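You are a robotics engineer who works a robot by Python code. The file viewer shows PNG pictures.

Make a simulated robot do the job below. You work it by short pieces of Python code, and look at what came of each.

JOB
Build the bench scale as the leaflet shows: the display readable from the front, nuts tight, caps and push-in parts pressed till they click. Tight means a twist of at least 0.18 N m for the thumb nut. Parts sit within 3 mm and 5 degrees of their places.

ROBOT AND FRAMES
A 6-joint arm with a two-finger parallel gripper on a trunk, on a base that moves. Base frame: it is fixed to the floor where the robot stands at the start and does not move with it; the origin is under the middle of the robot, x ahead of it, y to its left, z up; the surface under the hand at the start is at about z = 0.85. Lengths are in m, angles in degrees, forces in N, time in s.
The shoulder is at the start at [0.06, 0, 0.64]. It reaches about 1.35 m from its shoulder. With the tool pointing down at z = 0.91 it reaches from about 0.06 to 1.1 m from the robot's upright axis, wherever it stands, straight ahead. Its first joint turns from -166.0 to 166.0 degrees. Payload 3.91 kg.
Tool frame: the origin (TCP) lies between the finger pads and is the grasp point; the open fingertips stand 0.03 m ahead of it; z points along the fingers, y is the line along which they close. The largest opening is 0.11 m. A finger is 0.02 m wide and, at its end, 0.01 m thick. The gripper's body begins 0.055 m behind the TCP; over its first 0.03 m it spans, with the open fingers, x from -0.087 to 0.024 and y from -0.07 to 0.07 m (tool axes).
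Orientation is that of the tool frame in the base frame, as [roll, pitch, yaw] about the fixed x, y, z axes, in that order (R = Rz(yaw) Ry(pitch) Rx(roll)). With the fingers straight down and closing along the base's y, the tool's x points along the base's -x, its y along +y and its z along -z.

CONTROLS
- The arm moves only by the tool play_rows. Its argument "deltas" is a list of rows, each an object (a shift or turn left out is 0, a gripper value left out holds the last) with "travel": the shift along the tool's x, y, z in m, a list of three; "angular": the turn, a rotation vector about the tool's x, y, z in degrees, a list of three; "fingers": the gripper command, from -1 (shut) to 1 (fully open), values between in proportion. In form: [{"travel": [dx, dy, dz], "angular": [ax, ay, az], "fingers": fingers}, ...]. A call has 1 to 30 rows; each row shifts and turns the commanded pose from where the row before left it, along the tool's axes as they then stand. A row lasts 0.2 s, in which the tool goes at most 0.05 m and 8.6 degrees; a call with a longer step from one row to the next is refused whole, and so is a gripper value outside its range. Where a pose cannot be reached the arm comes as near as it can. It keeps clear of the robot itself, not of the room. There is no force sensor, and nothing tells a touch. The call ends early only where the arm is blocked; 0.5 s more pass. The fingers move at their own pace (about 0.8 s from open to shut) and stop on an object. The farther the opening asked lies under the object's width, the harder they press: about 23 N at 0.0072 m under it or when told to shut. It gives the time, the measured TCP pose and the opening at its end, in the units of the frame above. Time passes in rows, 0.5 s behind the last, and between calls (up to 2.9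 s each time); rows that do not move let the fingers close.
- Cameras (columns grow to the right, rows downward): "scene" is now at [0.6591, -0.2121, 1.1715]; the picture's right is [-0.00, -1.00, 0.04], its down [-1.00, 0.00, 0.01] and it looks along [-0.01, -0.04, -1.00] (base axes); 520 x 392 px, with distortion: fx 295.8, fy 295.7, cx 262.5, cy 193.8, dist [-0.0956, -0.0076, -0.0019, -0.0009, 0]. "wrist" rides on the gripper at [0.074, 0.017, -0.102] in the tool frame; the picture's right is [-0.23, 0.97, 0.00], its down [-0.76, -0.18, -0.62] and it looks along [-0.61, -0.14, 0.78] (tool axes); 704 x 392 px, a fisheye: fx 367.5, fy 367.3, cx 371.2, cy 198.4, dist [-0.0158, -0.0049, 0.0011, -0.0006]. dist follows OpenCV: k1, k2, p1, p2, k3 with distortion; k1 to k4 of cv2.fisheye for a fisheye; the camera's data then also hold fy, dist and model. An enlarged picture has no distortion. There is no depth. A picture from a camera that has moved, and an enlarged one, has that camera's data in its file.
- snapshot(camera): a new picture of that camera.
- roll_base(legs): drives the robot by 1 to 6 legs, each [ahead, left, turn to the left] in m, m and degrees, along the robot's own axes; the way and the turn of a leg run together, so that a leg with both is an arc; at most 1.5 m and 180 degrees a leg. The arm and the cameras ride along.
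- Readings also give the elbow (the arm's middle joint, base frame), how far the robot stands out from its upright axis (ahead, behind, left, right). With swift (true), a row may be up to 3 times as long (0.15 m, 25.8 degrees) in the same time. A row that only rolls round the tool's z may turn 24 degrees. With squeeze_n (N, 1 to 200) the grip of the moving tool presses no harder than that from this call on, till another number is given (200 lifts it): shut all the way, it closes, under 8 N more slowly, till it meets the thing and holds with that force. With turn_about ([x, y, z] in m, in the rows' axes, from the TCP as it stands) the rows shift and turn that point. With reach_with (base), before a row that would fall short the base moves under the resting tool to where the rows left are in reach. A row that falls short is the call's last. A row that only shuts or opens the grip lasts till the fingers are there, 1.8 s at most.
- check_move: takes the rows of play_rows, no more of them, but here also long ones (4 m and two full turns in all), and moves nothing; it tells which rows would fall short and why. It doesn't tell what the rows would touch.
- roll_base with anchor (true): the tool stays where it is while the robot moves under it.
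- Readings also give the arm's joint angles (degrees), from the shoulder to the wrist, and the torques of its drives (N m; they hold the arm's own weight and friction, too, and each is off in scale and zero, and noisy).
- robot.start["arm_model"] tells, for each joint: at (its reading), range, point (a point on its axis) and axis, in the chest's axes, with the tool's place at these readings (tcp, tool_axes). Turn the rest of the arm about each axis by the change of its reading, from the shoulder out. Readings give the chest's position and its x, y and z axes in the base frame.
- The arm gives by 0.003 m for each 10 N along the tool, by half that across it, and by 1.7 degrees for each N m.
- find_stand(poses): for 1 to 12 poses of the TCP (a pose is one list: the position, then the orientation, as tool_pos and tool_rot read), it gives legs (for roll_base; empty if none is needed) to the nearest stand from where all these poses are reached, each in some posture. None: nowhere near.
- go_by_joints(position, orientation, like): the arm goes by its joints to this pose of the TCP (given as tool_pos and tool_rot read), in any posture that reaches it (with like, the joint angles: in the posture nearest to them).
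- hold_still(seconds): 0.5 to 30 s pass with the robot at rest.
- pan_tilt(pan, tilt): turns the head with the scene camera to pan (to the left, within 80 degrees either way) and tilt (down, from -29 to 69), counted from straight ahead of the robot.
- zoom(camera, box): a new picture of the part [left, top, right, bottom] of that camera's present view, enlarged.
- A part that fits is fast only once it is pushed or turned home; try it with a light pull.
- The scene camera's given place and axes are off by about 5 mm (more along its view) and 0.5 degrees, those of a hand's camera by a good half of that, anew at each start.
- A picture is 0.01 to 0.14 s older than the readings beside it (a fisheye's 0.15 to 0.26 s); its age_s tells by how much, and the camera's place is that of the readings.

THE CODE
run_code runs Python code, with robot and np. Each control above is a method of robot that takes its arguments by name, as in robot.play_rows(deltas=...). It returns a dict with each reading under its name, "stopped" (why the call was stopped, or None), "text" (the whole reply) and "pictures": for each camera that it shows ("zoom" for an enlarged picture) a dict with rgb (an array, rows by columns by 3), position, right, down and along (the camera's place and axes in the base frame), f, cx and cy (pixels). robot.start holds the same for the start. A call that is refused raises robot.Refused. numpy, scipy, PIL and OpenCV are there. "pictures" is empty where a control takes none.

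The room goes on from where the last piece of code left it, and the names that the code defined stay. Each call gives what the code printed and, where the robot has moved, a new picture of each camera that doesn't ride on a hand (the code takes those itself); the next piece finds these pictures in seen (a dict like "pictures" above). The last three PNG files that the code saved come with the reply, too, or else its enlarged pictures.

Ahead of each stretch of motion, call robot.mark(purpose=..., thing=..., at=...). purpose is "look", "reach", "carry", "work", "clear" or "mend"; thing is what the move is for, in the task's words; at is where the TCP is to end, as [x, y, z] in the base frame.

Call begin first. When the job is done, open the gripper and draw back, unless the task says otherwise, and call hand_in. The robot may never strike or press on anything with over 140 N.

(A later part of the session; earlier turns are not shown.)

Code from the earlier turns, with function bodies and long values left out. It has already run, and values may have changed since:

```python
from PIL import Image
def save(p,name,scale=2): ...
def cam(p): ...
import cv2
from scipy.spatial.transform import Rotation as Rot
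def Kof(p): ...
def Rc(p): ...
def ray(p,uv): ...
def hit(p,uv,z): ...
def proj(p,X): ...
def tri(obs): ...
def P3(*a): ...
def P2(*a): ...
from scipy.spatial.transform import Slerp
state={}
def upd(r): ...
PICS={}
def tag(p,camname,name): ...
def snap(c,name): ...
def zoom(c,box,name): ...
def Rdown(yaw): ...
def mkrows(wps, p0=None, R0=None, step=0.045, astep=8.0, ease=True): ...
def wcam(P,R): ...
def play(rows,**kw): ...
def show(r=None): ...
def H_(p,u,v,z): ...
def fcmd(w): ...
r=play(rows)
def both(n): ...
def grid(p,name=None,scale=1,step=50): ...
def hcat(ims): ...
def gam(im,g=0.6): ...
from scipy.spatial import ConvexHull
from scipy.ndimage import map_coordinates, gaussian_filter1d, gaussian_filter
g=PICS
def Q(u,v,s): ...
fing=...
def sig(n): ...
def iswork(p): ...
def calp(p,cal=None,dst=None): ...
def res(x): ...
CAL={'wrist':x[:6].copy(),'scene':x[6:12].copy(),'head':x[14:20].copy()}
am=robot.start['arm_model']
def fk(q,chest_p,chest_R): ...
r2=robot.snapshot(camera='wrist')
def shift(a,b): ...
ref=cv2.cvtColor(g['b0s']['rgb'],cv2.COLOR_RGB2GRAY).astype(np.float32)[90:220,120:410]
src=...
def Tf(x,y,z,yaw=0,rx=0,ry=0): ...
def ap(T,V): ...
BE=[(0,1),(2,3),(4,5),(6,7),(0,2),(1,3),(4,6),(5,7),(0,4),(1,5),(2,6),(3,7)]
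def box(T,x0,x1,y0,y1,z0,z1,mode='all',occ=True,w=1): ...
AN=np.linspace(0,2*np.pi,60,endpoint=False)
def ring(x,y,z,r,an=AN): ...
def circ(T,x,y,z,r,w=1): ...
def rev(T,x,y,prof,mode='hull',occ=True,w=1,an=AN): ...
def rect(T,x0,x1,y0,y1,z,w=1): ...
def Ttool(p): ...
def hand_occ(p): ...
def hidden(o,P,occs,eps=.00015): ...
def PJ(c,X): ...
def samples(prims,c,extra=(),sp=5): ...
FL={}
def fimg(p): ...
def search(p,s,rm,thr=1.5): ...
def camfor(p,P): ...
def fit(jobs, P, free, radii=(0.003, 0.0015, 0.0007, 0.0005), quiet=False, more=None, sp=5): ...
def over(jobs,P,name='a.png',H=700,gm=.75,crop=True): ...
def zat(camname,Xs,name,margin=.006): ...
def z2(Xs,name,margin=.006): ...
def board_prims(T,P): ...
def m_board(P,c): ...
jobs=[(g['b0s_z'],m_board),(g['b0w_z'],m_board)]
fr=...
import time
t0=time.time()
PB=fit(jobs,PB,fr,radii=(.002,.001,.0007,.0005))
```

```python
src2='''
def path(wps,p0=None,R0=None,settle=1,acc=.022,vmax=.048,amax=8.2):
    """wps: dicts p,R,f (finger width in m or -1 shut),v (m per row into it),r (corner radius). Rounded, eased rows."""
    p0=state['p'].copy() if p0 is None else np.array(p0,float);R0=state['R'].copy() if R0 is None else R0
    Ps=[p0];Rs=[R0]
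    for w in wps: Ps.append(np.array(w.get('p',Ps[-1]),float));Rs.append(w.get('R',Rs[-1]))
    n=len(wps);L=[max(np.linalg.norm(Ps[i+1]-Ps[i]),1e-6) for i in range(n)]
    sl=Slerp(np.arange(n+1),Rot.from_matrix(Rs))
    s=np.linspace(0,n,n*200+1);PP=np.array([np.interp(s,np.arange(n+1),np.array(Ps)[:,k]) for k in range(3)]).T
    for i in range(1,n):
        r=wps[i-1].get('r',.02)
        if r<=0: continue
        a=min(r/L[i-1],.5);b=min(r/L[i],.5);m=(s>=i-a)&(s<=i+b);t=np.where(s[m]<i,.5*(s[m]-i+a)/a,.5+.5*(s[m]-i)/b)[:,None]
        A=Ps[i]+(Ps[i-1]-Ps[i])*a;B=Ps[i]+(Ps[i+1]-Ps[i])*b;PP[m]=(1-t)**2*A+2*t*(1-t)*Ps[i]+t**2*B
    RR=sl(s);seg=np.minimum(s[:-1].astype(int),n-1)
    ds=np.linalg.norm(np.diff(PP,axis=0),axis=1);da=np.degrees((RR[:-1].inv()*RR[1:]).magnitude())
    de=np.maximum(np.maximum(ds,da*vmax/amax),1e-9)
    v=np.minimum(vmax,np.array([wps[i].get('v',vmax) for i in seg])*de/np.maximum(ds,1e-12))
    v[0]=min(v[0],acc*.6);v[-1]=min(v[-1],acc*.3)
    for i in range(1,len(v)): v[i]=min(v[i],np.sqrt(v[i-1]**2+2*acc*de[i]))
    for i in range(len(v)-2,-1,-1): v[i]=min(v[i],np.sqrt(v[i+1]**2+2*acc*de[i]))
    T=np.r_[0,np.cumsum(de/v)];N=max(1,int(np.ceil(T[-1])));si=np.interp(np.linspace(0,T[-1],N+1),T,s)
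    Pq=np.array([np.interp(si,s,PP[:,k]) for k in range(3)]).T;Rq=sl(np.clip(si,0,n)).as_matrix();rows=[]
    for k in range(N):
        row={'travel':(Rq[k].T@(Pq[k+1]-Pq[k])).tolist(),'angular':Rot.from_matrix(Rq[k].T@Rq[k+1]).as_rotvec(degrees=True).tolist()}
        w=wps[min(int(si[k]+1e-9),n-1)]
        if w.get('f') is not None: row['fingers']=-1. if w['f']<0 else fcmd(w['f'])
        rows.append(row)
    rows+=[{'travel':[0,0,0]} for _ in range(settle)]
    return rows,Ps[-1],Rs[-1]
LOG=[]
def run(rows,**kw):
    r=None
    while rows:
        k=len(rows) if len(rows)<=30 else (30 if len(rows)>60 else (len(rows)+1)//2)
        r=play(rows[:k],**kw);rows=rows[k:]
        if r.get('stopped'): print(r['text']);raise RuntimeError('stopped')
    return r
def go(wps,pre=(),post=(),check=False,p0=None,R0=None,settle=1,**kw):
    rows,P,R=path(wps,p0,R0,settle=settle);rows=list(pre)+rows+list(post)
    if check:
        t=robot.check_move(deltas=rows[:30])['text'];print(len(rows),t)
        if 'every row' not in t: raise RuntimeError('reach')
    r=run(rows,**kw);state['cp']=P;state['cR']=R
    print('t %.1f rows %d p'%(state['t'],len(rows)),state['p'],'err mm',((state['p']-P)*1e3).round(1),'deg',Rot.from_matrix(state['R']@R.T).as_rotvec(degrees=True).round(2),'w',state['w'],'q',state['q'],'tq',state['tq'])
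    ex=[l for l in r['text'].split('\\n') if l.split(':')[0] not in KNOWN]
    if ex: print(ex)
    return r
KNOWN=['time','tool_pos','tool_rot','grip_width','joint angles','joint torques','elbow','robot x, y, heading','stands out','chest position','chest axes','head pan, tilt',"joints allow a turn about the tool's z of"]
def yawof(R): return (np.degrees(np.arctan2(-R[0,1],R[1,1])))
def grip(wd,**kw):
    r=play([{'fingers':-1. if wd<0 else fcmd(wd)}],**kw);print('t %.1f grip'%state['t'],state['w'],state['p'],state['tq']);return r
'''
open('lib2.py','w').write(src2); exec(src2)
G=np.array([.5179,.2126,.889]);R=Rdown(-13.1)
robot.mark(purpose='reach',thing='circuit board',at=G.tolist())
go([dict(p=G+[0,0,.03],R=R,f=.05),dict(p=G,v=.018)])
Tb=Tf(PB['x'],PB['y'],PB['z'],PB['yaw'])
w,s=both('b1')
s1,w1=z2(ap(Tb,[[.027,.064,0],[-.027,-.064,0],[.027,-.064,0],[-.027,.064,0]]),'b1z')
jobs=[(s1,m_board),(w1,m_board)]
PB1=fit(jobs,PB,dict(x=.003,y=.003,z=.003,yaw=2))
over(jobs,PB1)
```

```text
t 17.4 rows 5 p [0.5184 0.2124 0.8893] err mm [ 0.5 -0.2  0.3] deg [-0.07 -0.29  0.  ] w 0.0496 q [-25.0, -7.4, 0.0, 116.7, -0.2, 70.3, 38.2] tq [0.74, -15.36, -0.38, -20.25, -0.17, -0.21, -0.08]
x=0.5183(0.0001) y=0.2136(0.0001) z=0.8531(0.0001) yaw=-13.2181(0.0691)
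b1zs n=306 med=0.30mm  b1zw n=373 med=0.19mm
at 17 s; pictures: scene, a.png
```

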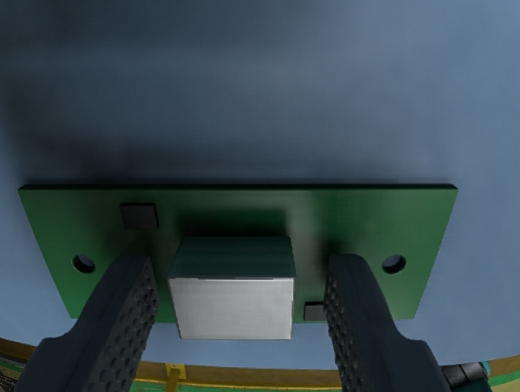

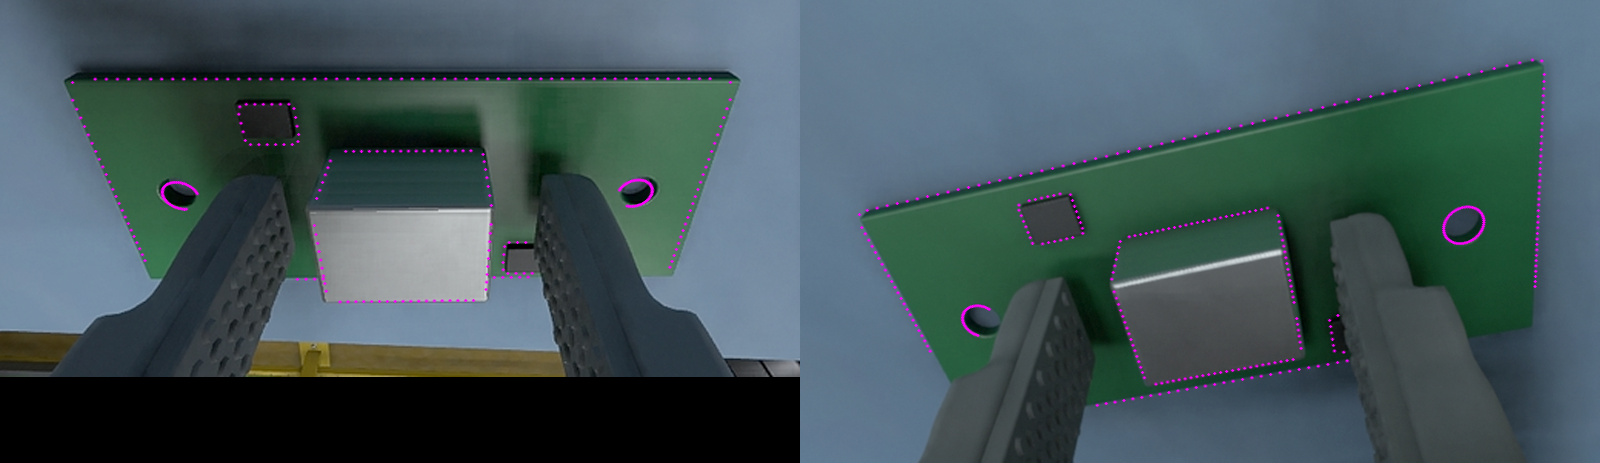

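```python
def calvars(P,free,stations=()):
    for i in range(6):
        P['cw%d'%i]=CAL['wrist'][i];P['cs%d'%i]=CAL['scene'][i];P['_cw%d'%i]=0;P['_cs%d'%i]=0
        free['cw%d'%i]=.003 if i<3 else .006;free['cs%d'%i]=.006 if i<3 else .01
    for t in stations:
        for i in range(6):
            k='st%s_%d'%(t,i);P.setdefault(k,0.);P['_'+k]=0;free[k]=.0005 if i<3 else .0017
def finger_res(Q_):
    cal=dict(CAL,wrist=np.array([Q_['cw%d'%i] for i in range(6)]),scene=np.array([Q_['cs%d'%i] for i in range(6)]));out=[]
    for n,uv,(sx,sy) in fing:
        p=g[n]; out.append((proj(calp(p,cal),p['tp']+p['tR']@[sx*Q_['fa'],sy*(p['w']/2+Q_['fb']),0.03])-uv)/3)
    return np.concatenate(out)
P=dict(PB,fa=.0097,fb=.0009);free=dict(fr,fa=.0005,fb=.0005)
calvars(P,free,[g['b0w']['t'],g['b1w']['t']])
JB=[(g[n],m_board) for n in['b0s_z','b0w_z','b1zs','b1zw']]
P=fit(JB,P,free,more=finger_res,radii=(.002,.0015,.001,.0007,.0005))
print(finger_res(P)*3); print({k:round(v*1e3,2) for k,v in P.items() if k.startswith('st')})
over(JB[2:],P)
```

```text
x=0.5184(0.0004) y=0.2134(0.0004) z=0.8536(0.0005) yaw=-13.2851(0.1634) bL=0.1279(0.0008) bW=0.0542(0.0004) bth=0.0028(0.0003) kW=0.0235(0.0004) kL=0.0318(0.0003) kH=0.0175(0.0003) bh=0.0501(0.0003) br=0.0038(0.0000) chx=0.0190(0.0002) chy=0.0271(0.0002) chl=0.0050(0.0001) chh=0.0021(0.0002) fa=0.0098(0.0001) fb=0.0013(0.0002) cw0=0.0029(0.0004) cs0=0.0057(0.0003) cw1=-0.0001(0.0005) cs1=0.0013(0.0003) cw2=-0.0005(0.0010) cs2=0.0002(0.0006) cw3=-0.0081(0.0030) cs3=-0.0075(0.0028) cw4=0.0053(0.0026) cs4=0.0103(0.0028) cw5=-0.0036(0.0023) cs5=0.0033(0.0024)
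b0s_z n=430 med=0.07mm  b0w_z n=447 med=0.07mm  b1zs n=316 med=0.31mm  b1zw n=376 med=0.07mm
[-1.6552  0.9578  1.7562  0.0953 -0.6552 -0.3967 -0.7137 -0.7141  0.0865  0.2795 -0.5671  0.2604 -0.4515 -0.1214]
{'st16.0_0': np.float64(-0.14), 'st16.0_1': np.float64(0.39), 'st16.0_2': np.float64(-0.54), 'st16.0_3': np.float64(0.47), 'st16.0_4': np.float64(-0.4), 'st16.0_5': np.float64(-0.71), 'st17.4_0': np.float64(0.12), 'st17.4_1': np.float64(-0.42), 'st17.4_2': np.float64(0.57), 'st17.4_3': np.float64(-1.11), 'st17.4_4': np.float64(0.21), 'st17.4_5': np.float64(0.74)}
at 17 s; pictures: a.png
```

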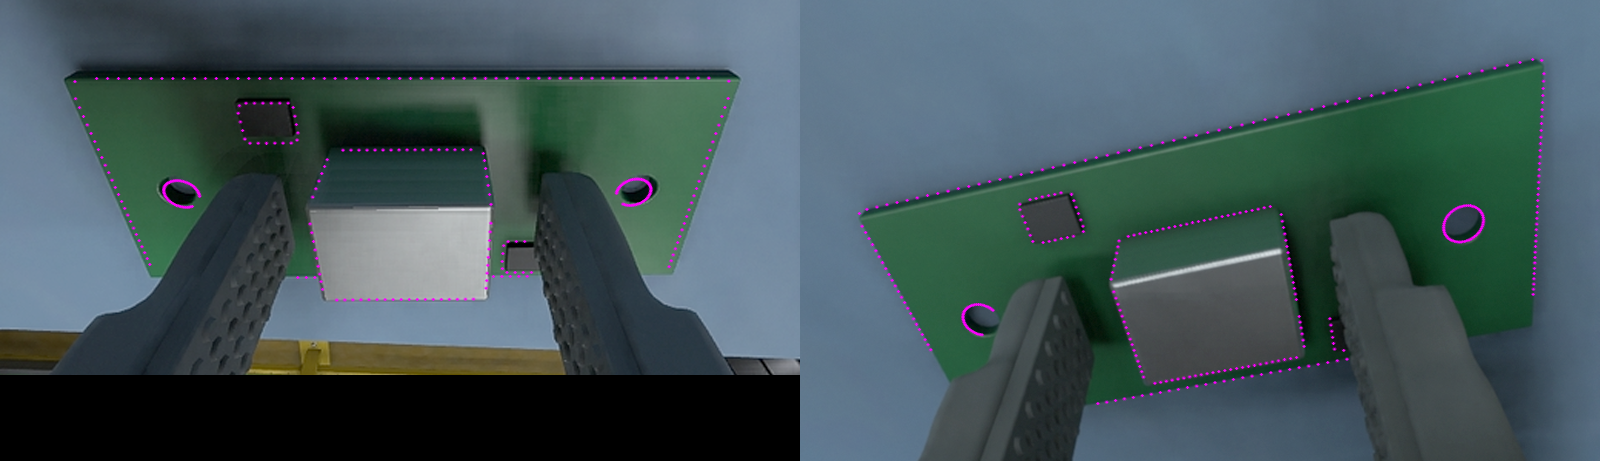

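```python
def board_prims(T,P):
    L,W,th=P['bL']/2,P['bW']/2,P['bth']
    o=[box(T,-W,W,-L,L,-th,0,'none'),rect(T,-W,W,-L,L,0),box(T,-P['kW']/2,P['kW']/2,-P['kL']/2,P['kL']/2,0,P['kH'],'hull',w=.5)]
    for s in(1,-1):
        o+=[circ(T,0,s*P['bh'],0,P['br'],2), box(T,s*P['chx']-.004,s*P['chx']+.004,s*P['chy']-P['chl'],s*P['chy']+P['chl'],0,P['chh'],'hull')]
    return o
P.update(_bh=.05); free['bh']=.00005
P=fit(JB,P,free,more=finger_res,radii=(.0012,.001,.0007,.0005,.0005))
print(finger_res(P)*3); print({k:round(float(v)*1e3,2) for k,v in P.items() if k.startswith('st')})
over(JB[2:3],P,'a.png',crop=False);over(JB[0:1],P,'b.png');over(JB[3:],P,'c.png')
```

```text
x=0.5186(0.0004) y=0.2134(0.0004) z=0.8528(0.0004) yaw=-13.3098(0.1621) bL=0.1277(0.0002) bW=0.0535(0.0001) bth=0.0028(0.0010) kW=0.0230(0.0004) kL=0.0318(0.0002) kH=0.0180(0.0003) bh=0.0500(0.0000) br=0.0038(0.0000) chx=0.0190(0.0001) chy=0.0270(0.0001) chl=0.0049(0.0001) chh=0.0020(0.0002) fa=0.0096(0.0001) fb=0.0009(0.0001) cw0=0.0027(0.0004) cs0=0.0056(0.0003) cw1=0.0016(0.0004) cs1=0.0034(0.0003) cw2=0.0014(0.0003) cs2=0.0017(0.0002) cw3=0.0043(0.0028) cs3=0.0103(0.0026) cw4=0.0064(0.0025) cs4=0.0096(0.0027) cw5=-0.0032(0.0022) cs5=0.0036(0.0023)
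b0s_z n=427 med=0.06mm  b0w_z n=442 med=0.09mm  b1zs n=316 med=0.11mm  b1zw n=368 med=0.07mm
[-3.8487 -0.258  -1.989   1.1945  1.5899 -1.7569  2.7304  0.3286  2.96    0.0293 -0.3987 -2.2063 -4.0104 -0.5798]
{'st16.0_0': 0.17, 'st16.0_1': 0.15, 'st16.0_2': -0.18, 'st16.0_3': 0.34, 'st16.0_4': 0.29, 'st16.0_5': -0.38, 'st17.4_0': -0.17, 'st17.4_1': -0.15, 'st17.4_2': 0.2, 'st17.4_3': -0.88, 'st17.4_4': -0.13, 'st17.4_5': 0.41}
at 17 s; pictures: a.png, b.png, c.png
```

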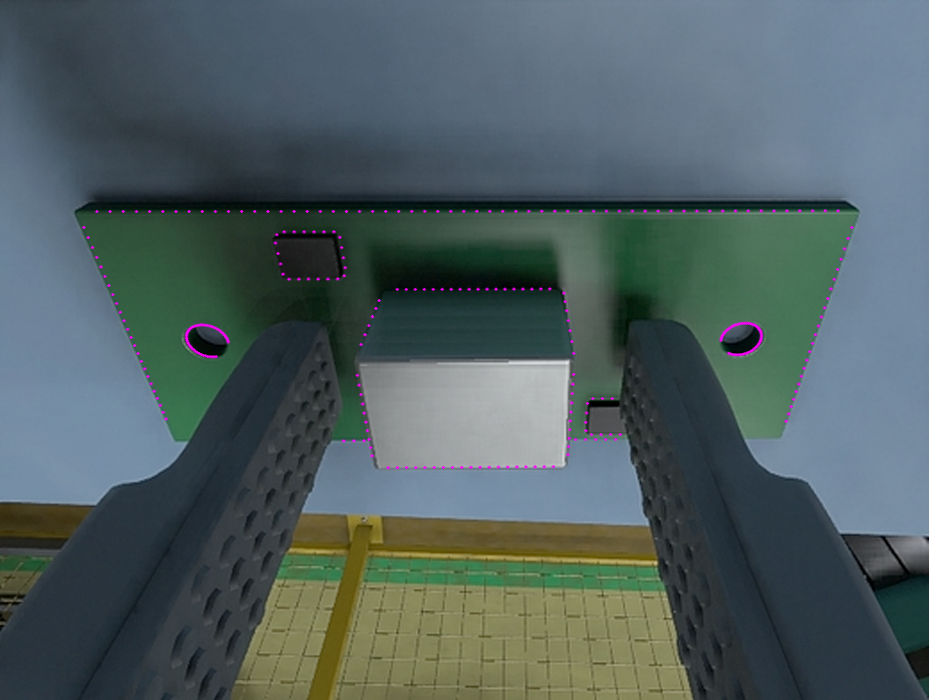

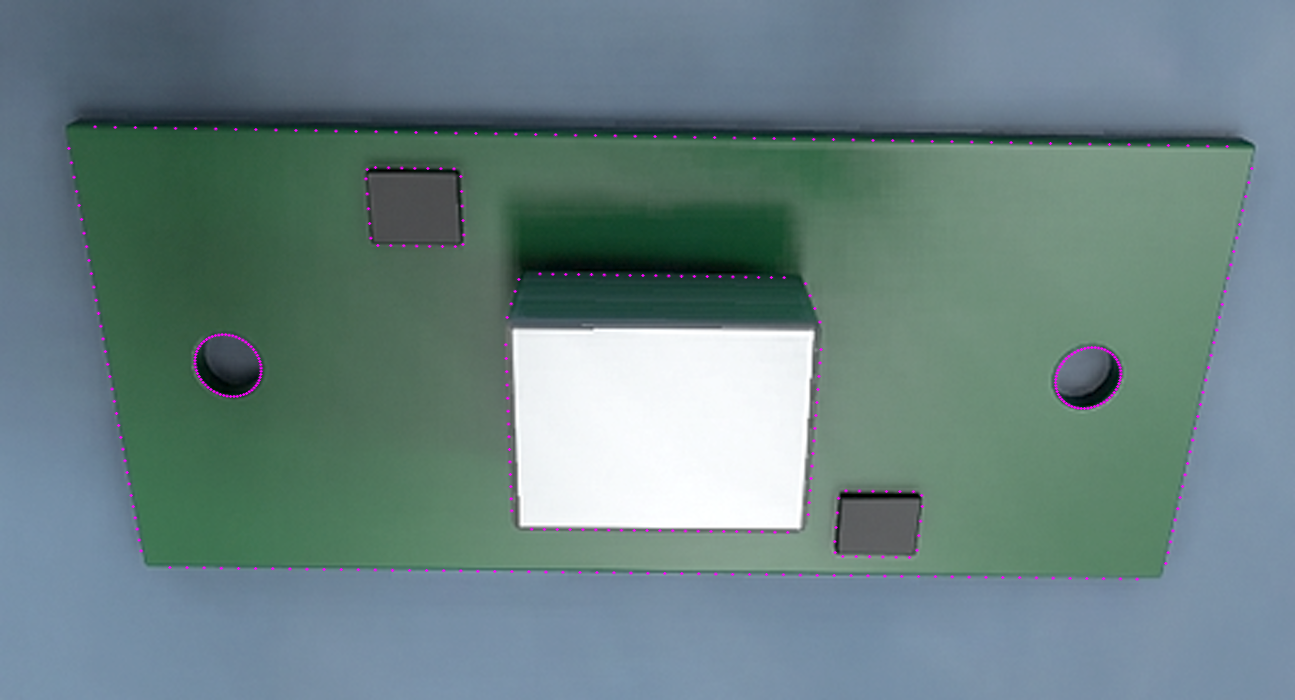

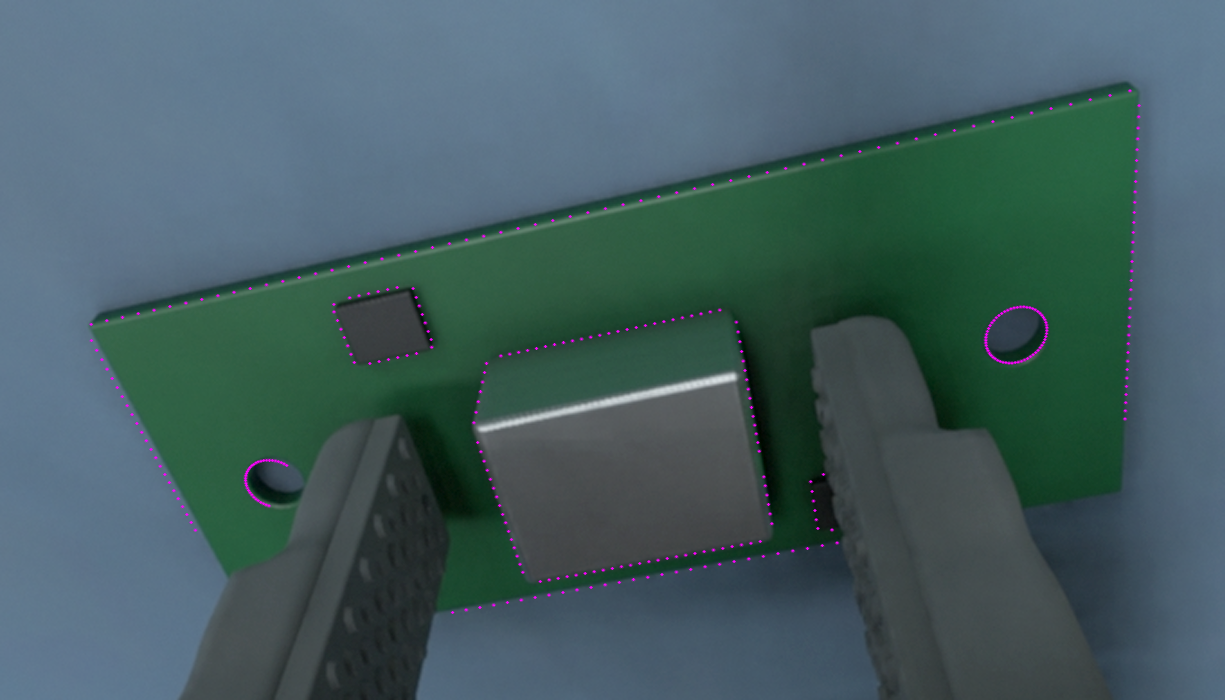

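```python
def setcal(P):
    CAL['wrist']=np.array([P['cw%d'%i] for i in range(6)]);CAL['scene']=np.array([P['cs%d'%i] for i in range(6)])
setcal(P)
def clean(P): return {k:v for k,v in P.items() if not(k.startswith('_') or k.startswith('st1') or k[:2] in('cw','cs') or (k.startswith('st') and k[2].isdigit()))}
PB=clean(P)
grip(-1)
C=np.array([.7637,-.1042,.895]);R=Rdown(4.2)
robot.mark(purpose='carry',thing='circuit board',at=C.tolist())
go([dict(p=state['p']+[0,0,.06],v=.03,r=.03),dict(p=[C[0]-.005,C[1],.995],R=R)],check=True)
w,s=both('c0')
save(w,'w.png',2);save(s,'s.png',2)
```

```text
t 18.3 grip 0.0309 [0.5181 0.2129 0.8891] [0.3, -14.77, 0.04, -19.91, -0.11, 0.06, -0.05]
13 every row is in reach
t 22.2 rows 13 p [ 0.7591 -0.1045  0.9951] err mm [ 0.4 -0.3  0.1] deg [ 0.38  0.23 -0.1 ] w 0.0309 q [8.6, 10.5, 0.0, 85.4, 0.4, 84.1, -12.8] tq [0.32, -33.37, -0.26, -21.18, -0.03, -0.07, -0.08]
at 22 s; pictures: scene, w.png, s.png
```

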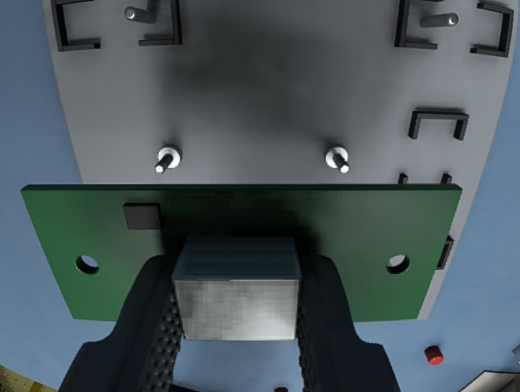

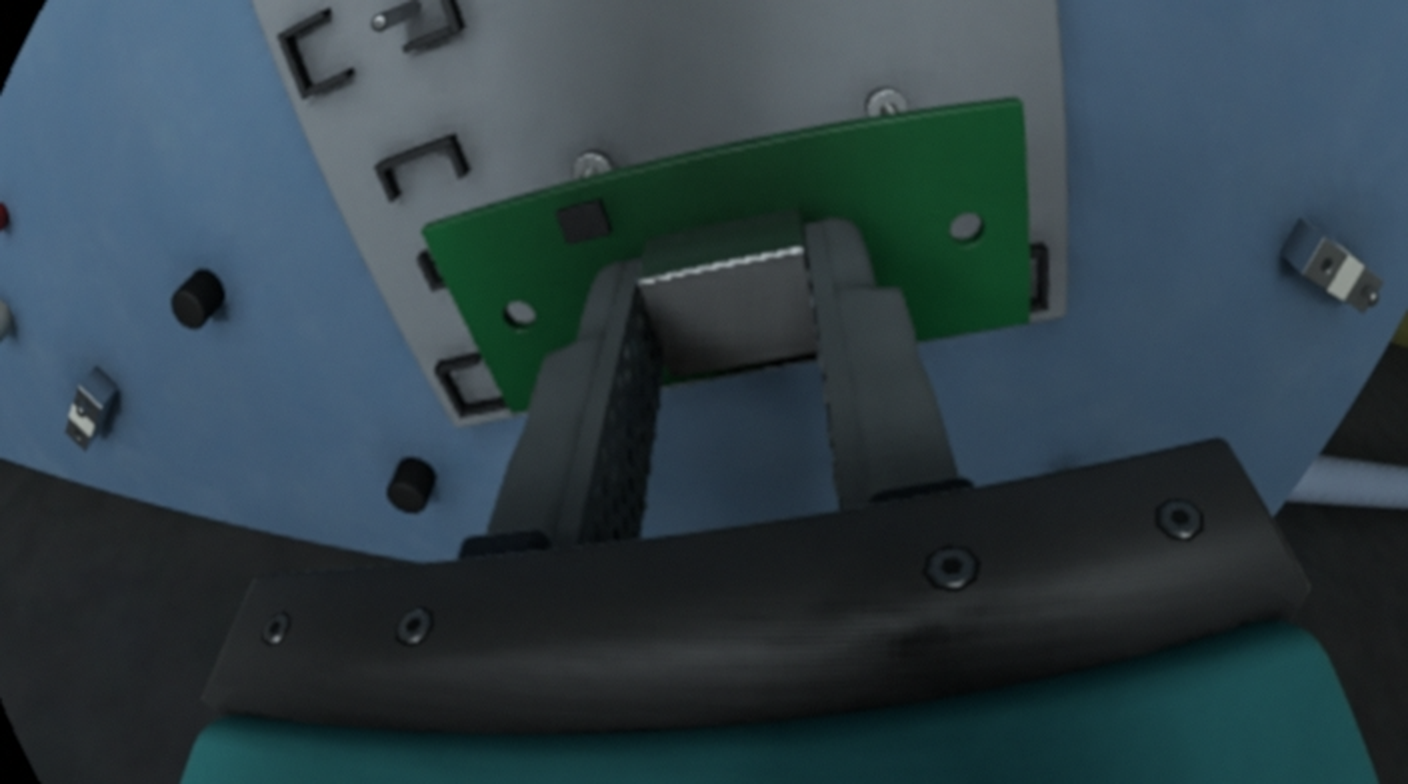

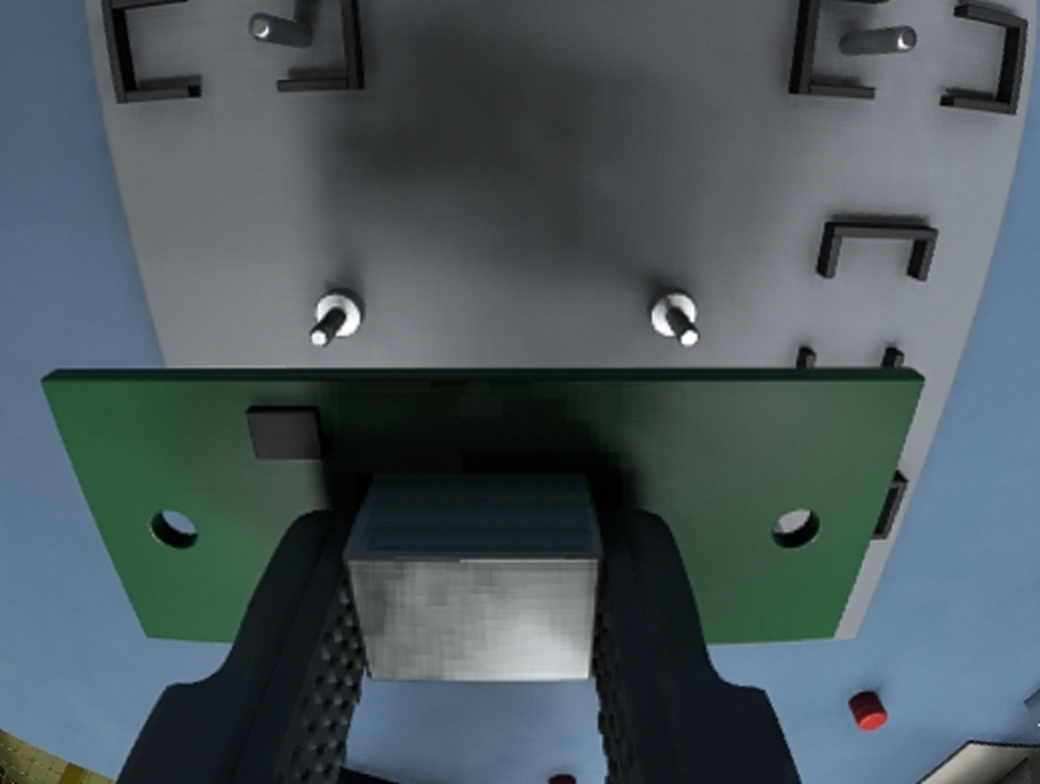

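```python
a=zoom('scene',[120,120,220,195],'c0s_sl');b=zoom('scene',[290,120,390,195],'c0s_sr')
c=zoom('scene',[40,0,200,120],'c0s_bl');d=zoom('scene',[370,0,520,190],'c0s_br')
e=zoom('wrist',[120,0,250,130],'c0w_fr');f=zoom('wrist',[260,20,480,120],'c0w_st')
h=zoom('scene',[15,150,470,340],'c0s_b');i_=zoom('wrist',[200,30,530,220],'c0w_b')
j=zoom('wrist',[190,110,300,220],'c0w_br'); k=zoom('wrist',[470,80,570,180],'c0w_bl')
for n,bx in [('c0w_blk',[55,105,145,195]),('c0w_cellB',[5,160,95,250]),('c0w_blkF',[160,200,250,290]),('c0w_cellL',[610,90,704,180])]: zoom('wrist',bx,n)
Image.fromarray(gam(hcat([grid(a,scale=1.5),grid(b,scale=1.5)]))).save('a.png')
Image.fromarray(gam(hcat([grid(c,scale=1.5),grid(d,scale=1.5)]))).save('b.png')
Image.fromarray(gam(hcat([e['rgb'],f['rgb']]))).save('c.png')
```

```text
at 22 s; pictures: a.png, b.png, c.png
```

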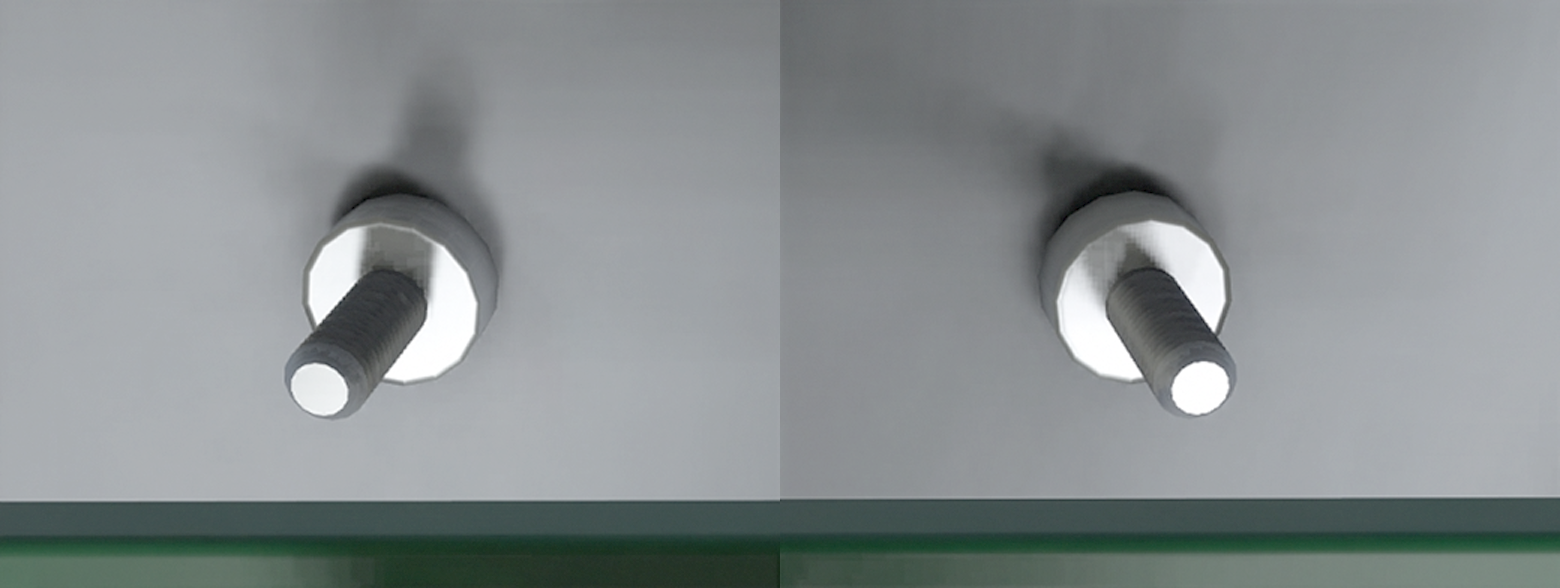

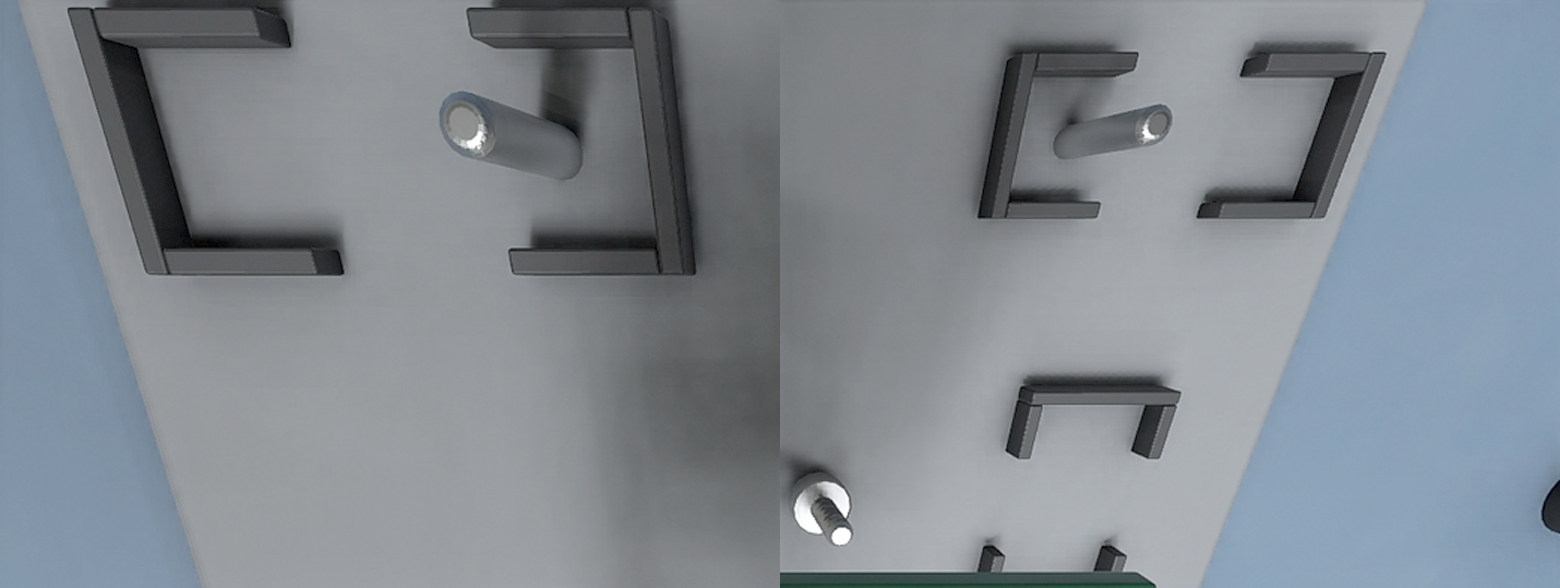

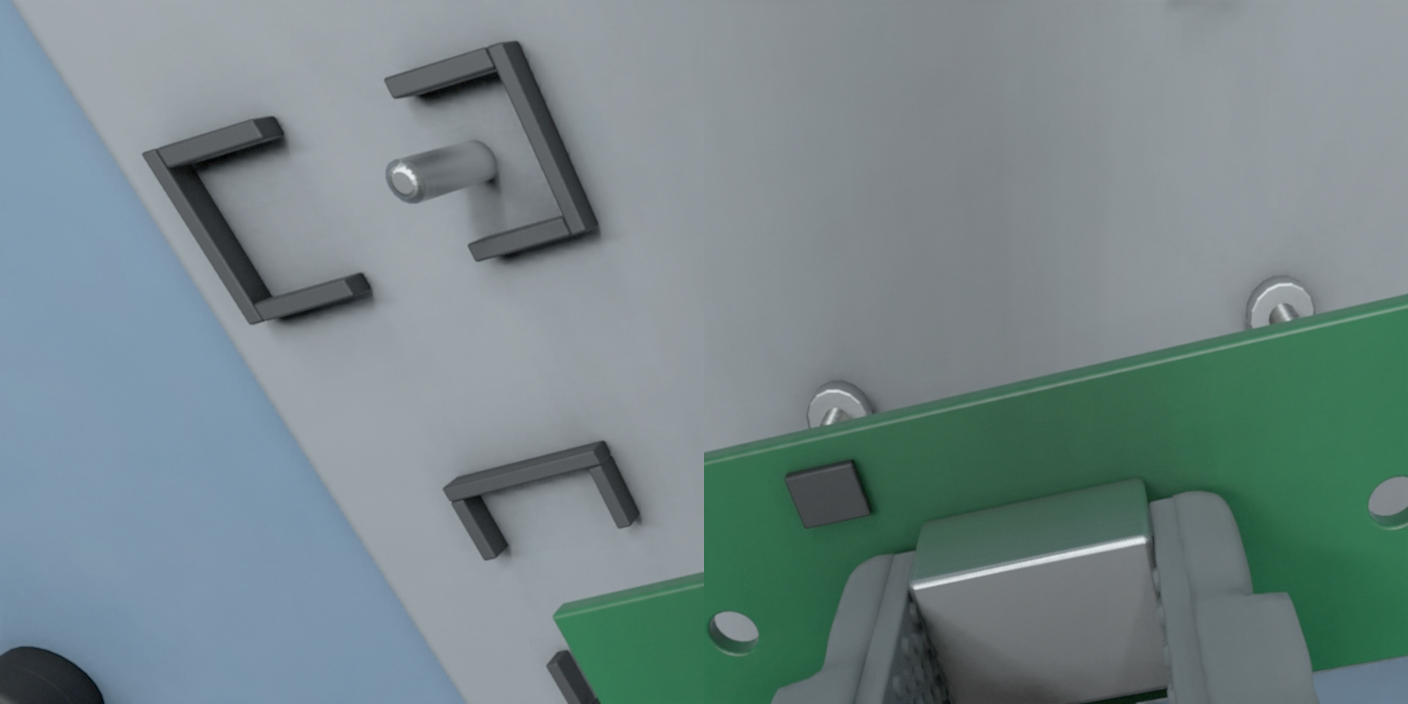

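```python
def HT(n,u,v,z,s=1): return hit(calp(g[n]),Q(u,v,s),z)
sL=HT('c0s_sl',319,389,.879,1.5);sR=HT('c0s_sr',1200-780,388,.879,1.5);print(sL,sR,np.linalg.norm(sL-sR))
o=(sL+sR)/2;yw=np.degrees(np.arctan2(-(sL-sR)[0],(sL-sR)[1]));print(o,yw)
Tp=Tf(o[0],o[1],.856,yw);Ti=np.linalg.inv(Tp)
for nm,a in {'BL o1':('c0s_bl',70,9,.862,1.5),'BL o2':('c0s_bl',147,273,.862,1.5),'BL o3':('c0s_bl',652,9,.862,1.5),'BL o4':('c0s_bl',680,273,.862,1.5),'BL in':('c0s_bl',101,36,.862,1.5),'BL g1':('c0s_bl',253,10,.862,1.5),'BL g2':('c0s_bl',468,10,.862,1.5),'pinBL':('c0s_bl',463,122,.887,1.5),
 'BR o1':('c0s_br',1386-780,53,.862,1.5),'BR o2':('c0s_br',1324-780,217,.862,1.5),'pinBR':('c0s_br',1158-780,122,.887,1.5),
 'bat1':('c0s_br',1028-780,393,.862,1.5),'bat2':('c0s_br',1181-780,393,.862,1.5),'bat3':('c0s_br',1160-780,458,.862,1.5),'bat4':('c0w_fr',443,490,.862),'bat5':('c0w_fr',596,452,.862),
 'FR o1':('c0w_fr',142,153,.862),'FR o2':('c0w_fr',252,323,.862),'pinFR':('c0w_fr',403,182,.887),
 'ring':('w0a',314,392,.862),'ringo':('w0a',382,392,.862),'ringi':('w0a',366,392,.862),
 'D1':('w0c',4,343,.862),'D2':('w0c',29,479,.862),'D3':('w0c',335,249,.862),'D4':('w0c',339,395,.862),'Dg':('w0c',121,312,.862),'Dg2':('w0c',210,284,.862),
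 'plFR':('w0a',69,352,.856),'plFL':('w0c',571,150,.856),'plBR':('w0b',146,579,.856),'collar':('c0s_sl',392,303,.862,1.5),'collar_r':('c0s_sl',482,303,.862,1.5)}.items():
    print(nm,ap(Ti,HT(*a)))
```

```text
[ 0.7564 -0.0537  0.879 ] [ 0.7637 -0.1565  0.879 ] 0.10307401730893409
[ 0.76   -0.1051  0.879 ] 4.048213691889056
BL o1 [0.0911 0.1061 0.006 ]
BL o2 [0.0636 0.1062 0.006 ]
BL o3 [0.0911 0.0377 0.006 ]
BL o4 [0.0636 0.038  0.006 ]
BL in [0.0885 0.1034 0.006 ]
BL g1 [0.091  0.0846 0.006 ]
BL g2 [0.091  0.0593 0.006 ]
pinBL [0.077  0.0523 0.031 ]
BR o1 [ 0.0912 -0.1474  0.006 ]
BR o2 [ 0.0637 -0.1473  0.006 ]
pinBR [ 0.0772 -0.0926  0.031 ]
bat1 [ 0.0281 -0.0948  0.006 ]
bat2 [ 0.0281 -0.1297  0.006 ]
bat3 [ 0.013  -0.1297  0.006 ]
bat4 [-0.0253 -0.1274  0.006 ]
bat5 [-0.0253 -0.0939  0.006 ]
FR o1 [-0.0879 -0.1451  0.006 ]
FR o2 [-0.0606 -0.1444  0.006 ]
pinFR [-0.0741 -0.0914  0.031 ]
ring [-0.1279 -0.0965  0.006 ]
ringo [-0.1232 -0.0809  0.006 ]
ringi [-0.1243 -0.0846  0.006 ]
D1 [-0.1475 -0.0299  0.006 ]
D2 [-0.106  -0.0298  0.006 ]
D3 [-0.1464  0.0586  0.006 ]
D4 [-0.1054  0.0586  0.006 ]
Dg [-0.1465  0.0021  0.006 ]
Dg2 [-0.147  0.026  0.006]
plFR [-0.1523 -0.1507  0.    ]
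plFL [-0.1516  0.1198  0.    ]
plBR [ 0.0989 -0.1496  0.    ]
collar [0.0006 0.0509 0.006 ]
collar_r [0.0006 0.0437 0.006 ]
at 22 s; pictures: none, as the robot has not moved
```

```python
src3='''
def seat(T,cx,cy,hx,hy,gap,axis,P,t=None):
    # outer half sizes hx,hy; two U walls, gap half-length along 'axis'
    t=P['wt'];h=P['wh'];o=[]
    Ts=T@Tf(cx,cy,0,0 if axis=='y' else 90)
    a,b=(hx,hy) if axis=='y' else (hy,hx)
    for s in(1,-1):
        o.append(box(Ts,-a,a,s*(b-t),s*b,0,h,'hull'))
        for u in(1,-1): o.append(box(Ts,u*(a-t),u*a,s*gap,s*(b-t/2),0,h,'hull'))
    return o
def Tplate(P): return Tf(P['px'],P['py'],P['pz'],P['pyaw'])
CELL={'FR':(-1,-1),'FL':(-1,1),'BR':(1,-1),'BL':(1,1)}
def cellc(P,k): sx,sy=CELL[k];return P['cx0']+sx*P['cdx'],P['cy0']+sy*P['cdy']
def pinc(P,k): x,y=cellc(P,k);return x,y-CELL[k][1]*P['poff']
def plate_prims(P,parts):
    T=Tplate(P);o=[]
    for k in parts:
        if k in CELL: o+=seat(T,*cellc(P,k),P['chx_'],P['chy_'],P['cgap'],'y',P)
        if k[:3]=='pin': x,y=pinc(P,k[3:]);o+=[rev(T,x,y,[(P['pr'],.001),(P['pr'],P['ph']-P['pc']),(P['ptr'],P['ph'])]),circ(T,x,y,P['ph'],P['ptr'])]
        if k in('sL','sR'):
            y=.05 if k=='sL' else -.05
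            o+=[rev(T,0,y,[(P['colr'],0),(P['colr'],P['colh'])],'none'),circ(T,0,y,P['colh'],P['colr']-.0002),rev(T,0,y,[(P['sr'],P['colh']),(P['sr'],P['sh']-P['sc']),(P['str'],P['sh'])]),circ(T,0,y,P['sh'],P['str'],2)]
        if k=='bat': o+=seat(T,P['bx'],P['by'],P['bhx'],P['bhy'],P['bgap'],'x',P)
        if k=='disp': o+=seat(T,P['dx'],P['dy'],P['dhx'],P['dhy'],P['dgap'],'y',P)
        if k=='ring': o+=[rev(T,P['rgx'],P['rgy'],[(P['rgo'],0),(P['rgo'],P['rgh'])],occ=False),circ(T,P['rgx'],P['rgy'],P['rgh'],P['rgi'])]
        if k=='edge': o+=[rect(T,P['ex0'],P['ex1'],P['ey0'],P['ey1'],0,.4)]
    return o
def mp(*parts): return lambda P,c: plate_prims(P,parts)
def Thand(P,c,k='h'):
    # part frame (z up when the tool points down, x = base x at zero yaw) relative to the TCP
    return Ttool(c)@np.diag([-1.,1,-1,1])@Tf(P[k+'x'],P[k+'y'],P[k+'z'],P[k+'yaw'],P.get(k+'rx',0),P.get(k+'ry',0))
'''
open('lib3.py','w').write(src3); exec(src3)
PP=dict(px=.762,py=-.105,pz=.858,pyaw=4.1,wt=.0028,wh=.006,cx0=0,cdx=.075,cy0=-.02,cdy=.091,chx_=.0136,chy_=.0338,cgap=.0125,poff=.0195,pr=.003,ph=.031,pc=.0015,ptr=.0017,
 colr=.007,colh=.006,sr=.0028,sh=.025,sc=.0012,str=.0018,bx=0,by=-.11,bhx=.0265,bhy=.017,bgap=.0115,dx=-.128,dy=.0145,dhx=.0205,dhy=.044,dgap=.012,rgx=-.129,rgy=-.0965,rgo=.0165,rgi=.0125,rgh=.006,ex0=-.153,ex1=.097,ey0=-.150,ey1=.115)
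def m_hboard(P,c): return board_prims(Thand(P,c),P)
P=dict(PP,**PB);P.update(hx=0,hy=0,hz=-.0364,hyaw=0,hrx=0,hry=0)
jb=[(g['c0s_b'],m_hboard),(g['c0w_b'],m_hboard)]
P=fit(jb,P,dict(hx=.002,hy=.002,hz=.002,hyaw=2,hrx=1,hry=1))
JP=[(g['c0s_sl'],mp('sL'),m_hboard),(g['c0s_sr'],mp('sR'),m_hboard),(g['c0w_st'],mp('sL','sR'),m_hboard),(g['c0s_bl'],mp('BL','pinBL'),m_hboard),(g['c0s_br'],mp('BR','pinBR','bat'),m_hboard),(g['c0w_fr'],mp('FR','pinFR','bat'),m_hboard)]
over(JP[:3],P,'a.png');over(JP[3:],P,'b.png');over(jb,P,'c.png')
```

```text
hx=0.0005(0.0000) hy=-0.0001(0.0001) hz=-0.0360(0.0001) hyaw=-0.1638(0.0618) hrx=0.1318(0.0876) hry=0.1915(0.2389)
c0s_b n=313 med=0.15mm  c0w_b n=359 med=0.16mm
at 22 s; pictures: a.png, b.png, c.png
```

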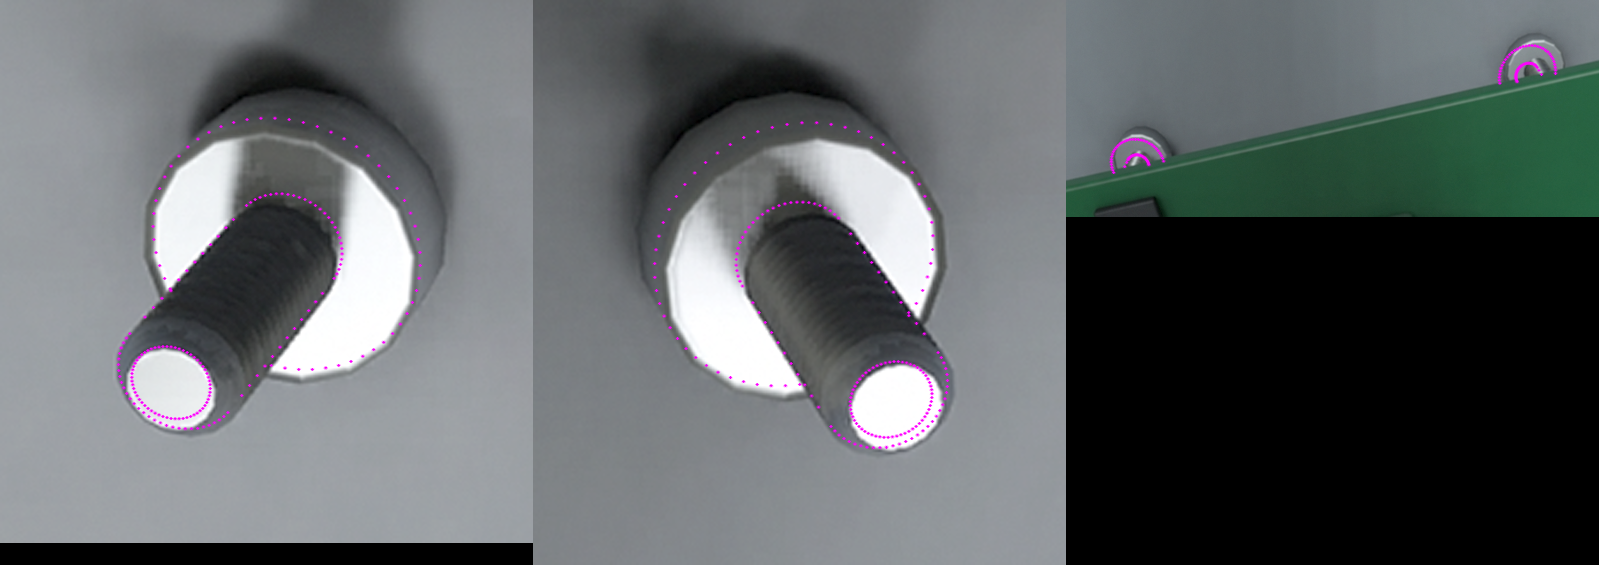

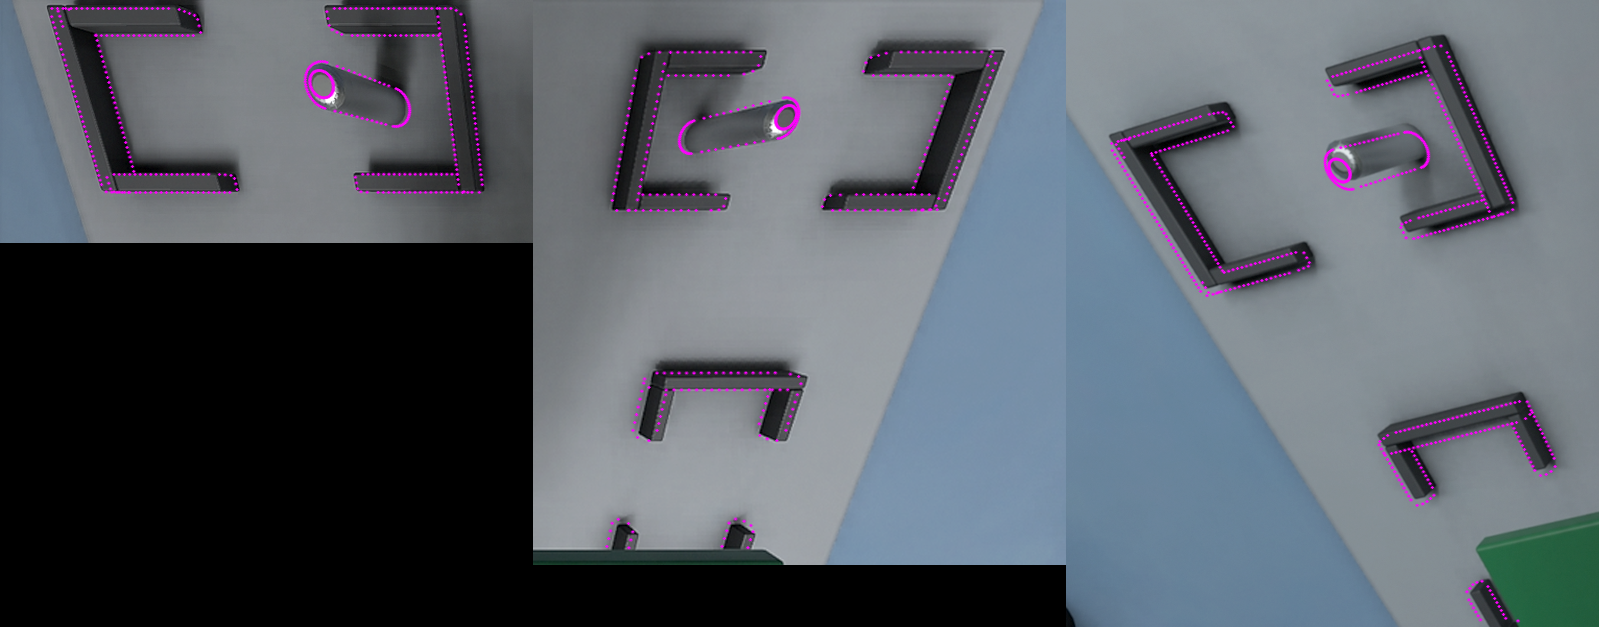

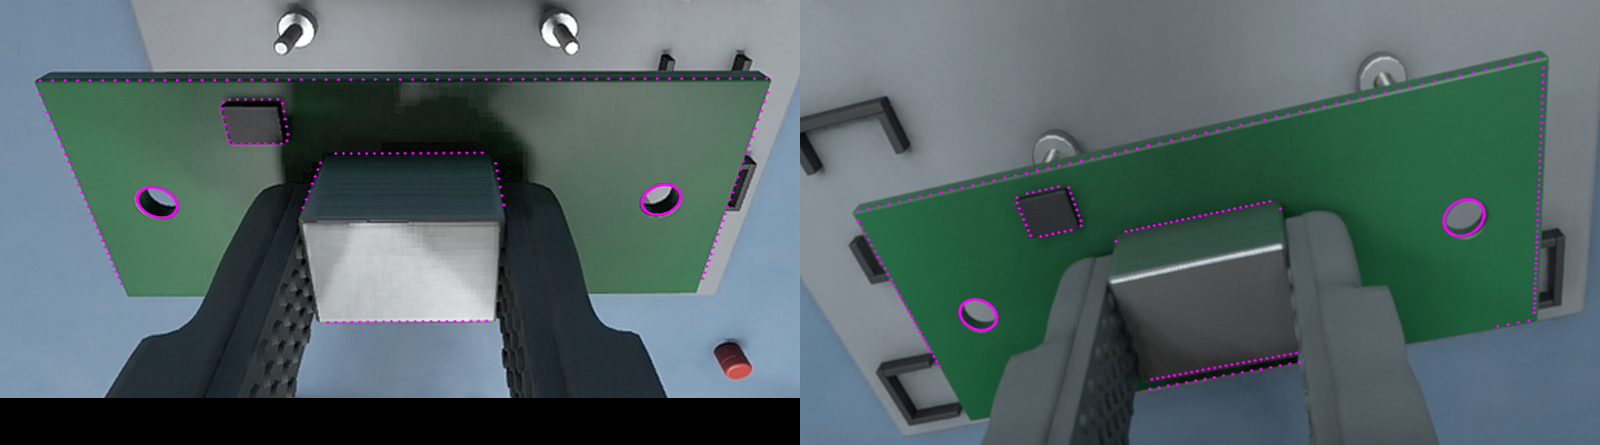

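```python
fp=dict(px=.003,py=.003,pz=.003,pyaw=1,wt=.0005,wh=.001,cx0=.0003,cdx=.002,cy0=.002,cdy=.002,chx_=.001,chy_=.001,cgap=.001,poff=.001,pr=.0003,ph=.002,pc=.0005,ptr=.0005,colr=.0005,colh=.002,sr=.0003,sh=.002,sc=.0005,str=.0004,bx=.0003,by=.002,bhx=.001,bhy=.001,bgap=.001)
free=dict(fp,x=.003,y=.003,z=.003,yaw=2,hx=.002,hy=.0002,hz=.002,hyaw=.3,hrx=.5,hry=.5,fa=.0005,fb=.0005,bL=.0005,bW=.0005,kW=.0005,kL=.0005,kH=.0005)
calvars(P,free,[g['b0w']['t'],g['b1w']['t'],g['c0w']['t']])
P=fit(JB+jb+JP,P,free,more=finger_res,radii=(.0025,.002,.0012,.0008,.0005))
print(finger_res(P)*3); print({k:round(float(v)*1e3,2) for k,v in P.items() if k.startswith('st') and k!='str'})
JW=[(g['w0a'],mp('FR','pinFR','ring','disp')),(g['w0b'],mp('FR','pinFR','bat','BR','pinBR','sR')),(g['w0c'],mp('disp','FL')),(g['w1_0'],mp('FR','FL','BR','BL','pinFR','pinFL','pinBR','pinBL','bat','disp','ring','sL','sR'))]
over(JP[:3],P,'a.png');over(JP[3:],P,'b.png');over(JW[1:],P,'c.png')
```

```text
px=0.7615(0.0005) py=-0.1052(0.0005) pz=0.8593(0.0007) pyaw=4.0101(0.1635) wt=0.0028(0.0001) wh=0.0065(0.0001) cx0=-0.0002(0.0001) cdx=0.0752(0.0001) cy0=-0.0199(0.0001) cdy=0.0902(0.0002) chx_=0.0136(0.0000) chy_=0.0337(0.0001) cgap=0.0121(0.0001) poff=0.0186(0.0002) pr=0.0029(0.0001) ph=0.0293(0.0004) pc=0.0014(0.0003) ptr=0.0022(0.0001) colr=0.0067(0.0001) colh=0.0063(0.0005) sr=0.0029(0.0001) sh=0.0243(0.0004) sc=0.0015(0.0003) bx=-0.0002(0.0001) by=-0.1099(0.0003) bhx=0.0274(0.0001) bhy=0.0164(0.0001) bgap=0.0121(0.0001) x=0.5185(0.0004) y=0.2132(0.0004) z=0.8532(0.0004) yaw=-13.2901(0.1501) hx=0.0006(0.0001) hy=-0.0001(0.0001) hz=-0.0357(0.0001) hyaw=-0.2019(0.1370) hrx=0.1555(0.1060) hry=0.4513(0.2315) fa=0.0096(0.0001) fb=0.0010(0.0001) bL=0.1277(0.0001) bW=0.0534(0.0001) kW=0.0230(0.0002) kL=0.0316(0.0002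) kH=0.0179(0.0002) cw0=0.0036(0.0003) cs0=0.0059(0.0002) cw1=0.0005(0.0003) cs1=0.0026(0.0002) cw2=0.0010(0.0002) cs2=0.0015(0.0002) cw3=-0.0029(0.0019) cs3=0.0026(0.0018) cw4=0.0007(0.0019) cs4=0.0075(0.0016) cw5=-0.0053(0.0019) cs5=0.0035(0.0021)
b0s_z n=429 med=0.16mm  b0w_z n=442 med=0.07mm  b1zs n=315 med=0.34mm  b1zw n=370 med=0.07mm  c0s_b n=310 med=0.09mm  c0w_b n=353 med=0.23mm  c0s_sl n=195 med=0.04mm  c0s_sr n=191 med=0.05mm  c0w_st n=136 med=0.33mm  c0s_bl n=428 med=0.04mm  c0s_br n=428 med=0.09mm  c0w_fr n=644 med=0.06mm
[-3.9129 -0.0186 -0.9451  0.6461  0.7407 -1.1166  1.5509  0.4288  1.7282 -0.2982 -0.044  -2.0369 -3.5001  0.4427]
{'st16.0_0': 0.16, 'st16.0_1': 0.3, 'st16.0_2': -0.75, 'st16.0_3': 0.48, 'st16.0_4': 0.43, 'st16.0_5': -0.38, 'st17.4_0': -0.16, 'st17.4_1': -0.3, 'st17.4_2': 0.73, 'st17.4_3': -0.77, 'st17.4_4': -0.31, 'st17.4_5': 0.42, 'st22.2_0': 0.01, 'st22.2_1': 0.0, 'st22.2_2': -0.04, 'st22.2_3': -0.81, 'st22.2_4': -0.18, 'st22.2_5': 0.02}
at 22 s; pictures: a.png, b.png, c.png
```

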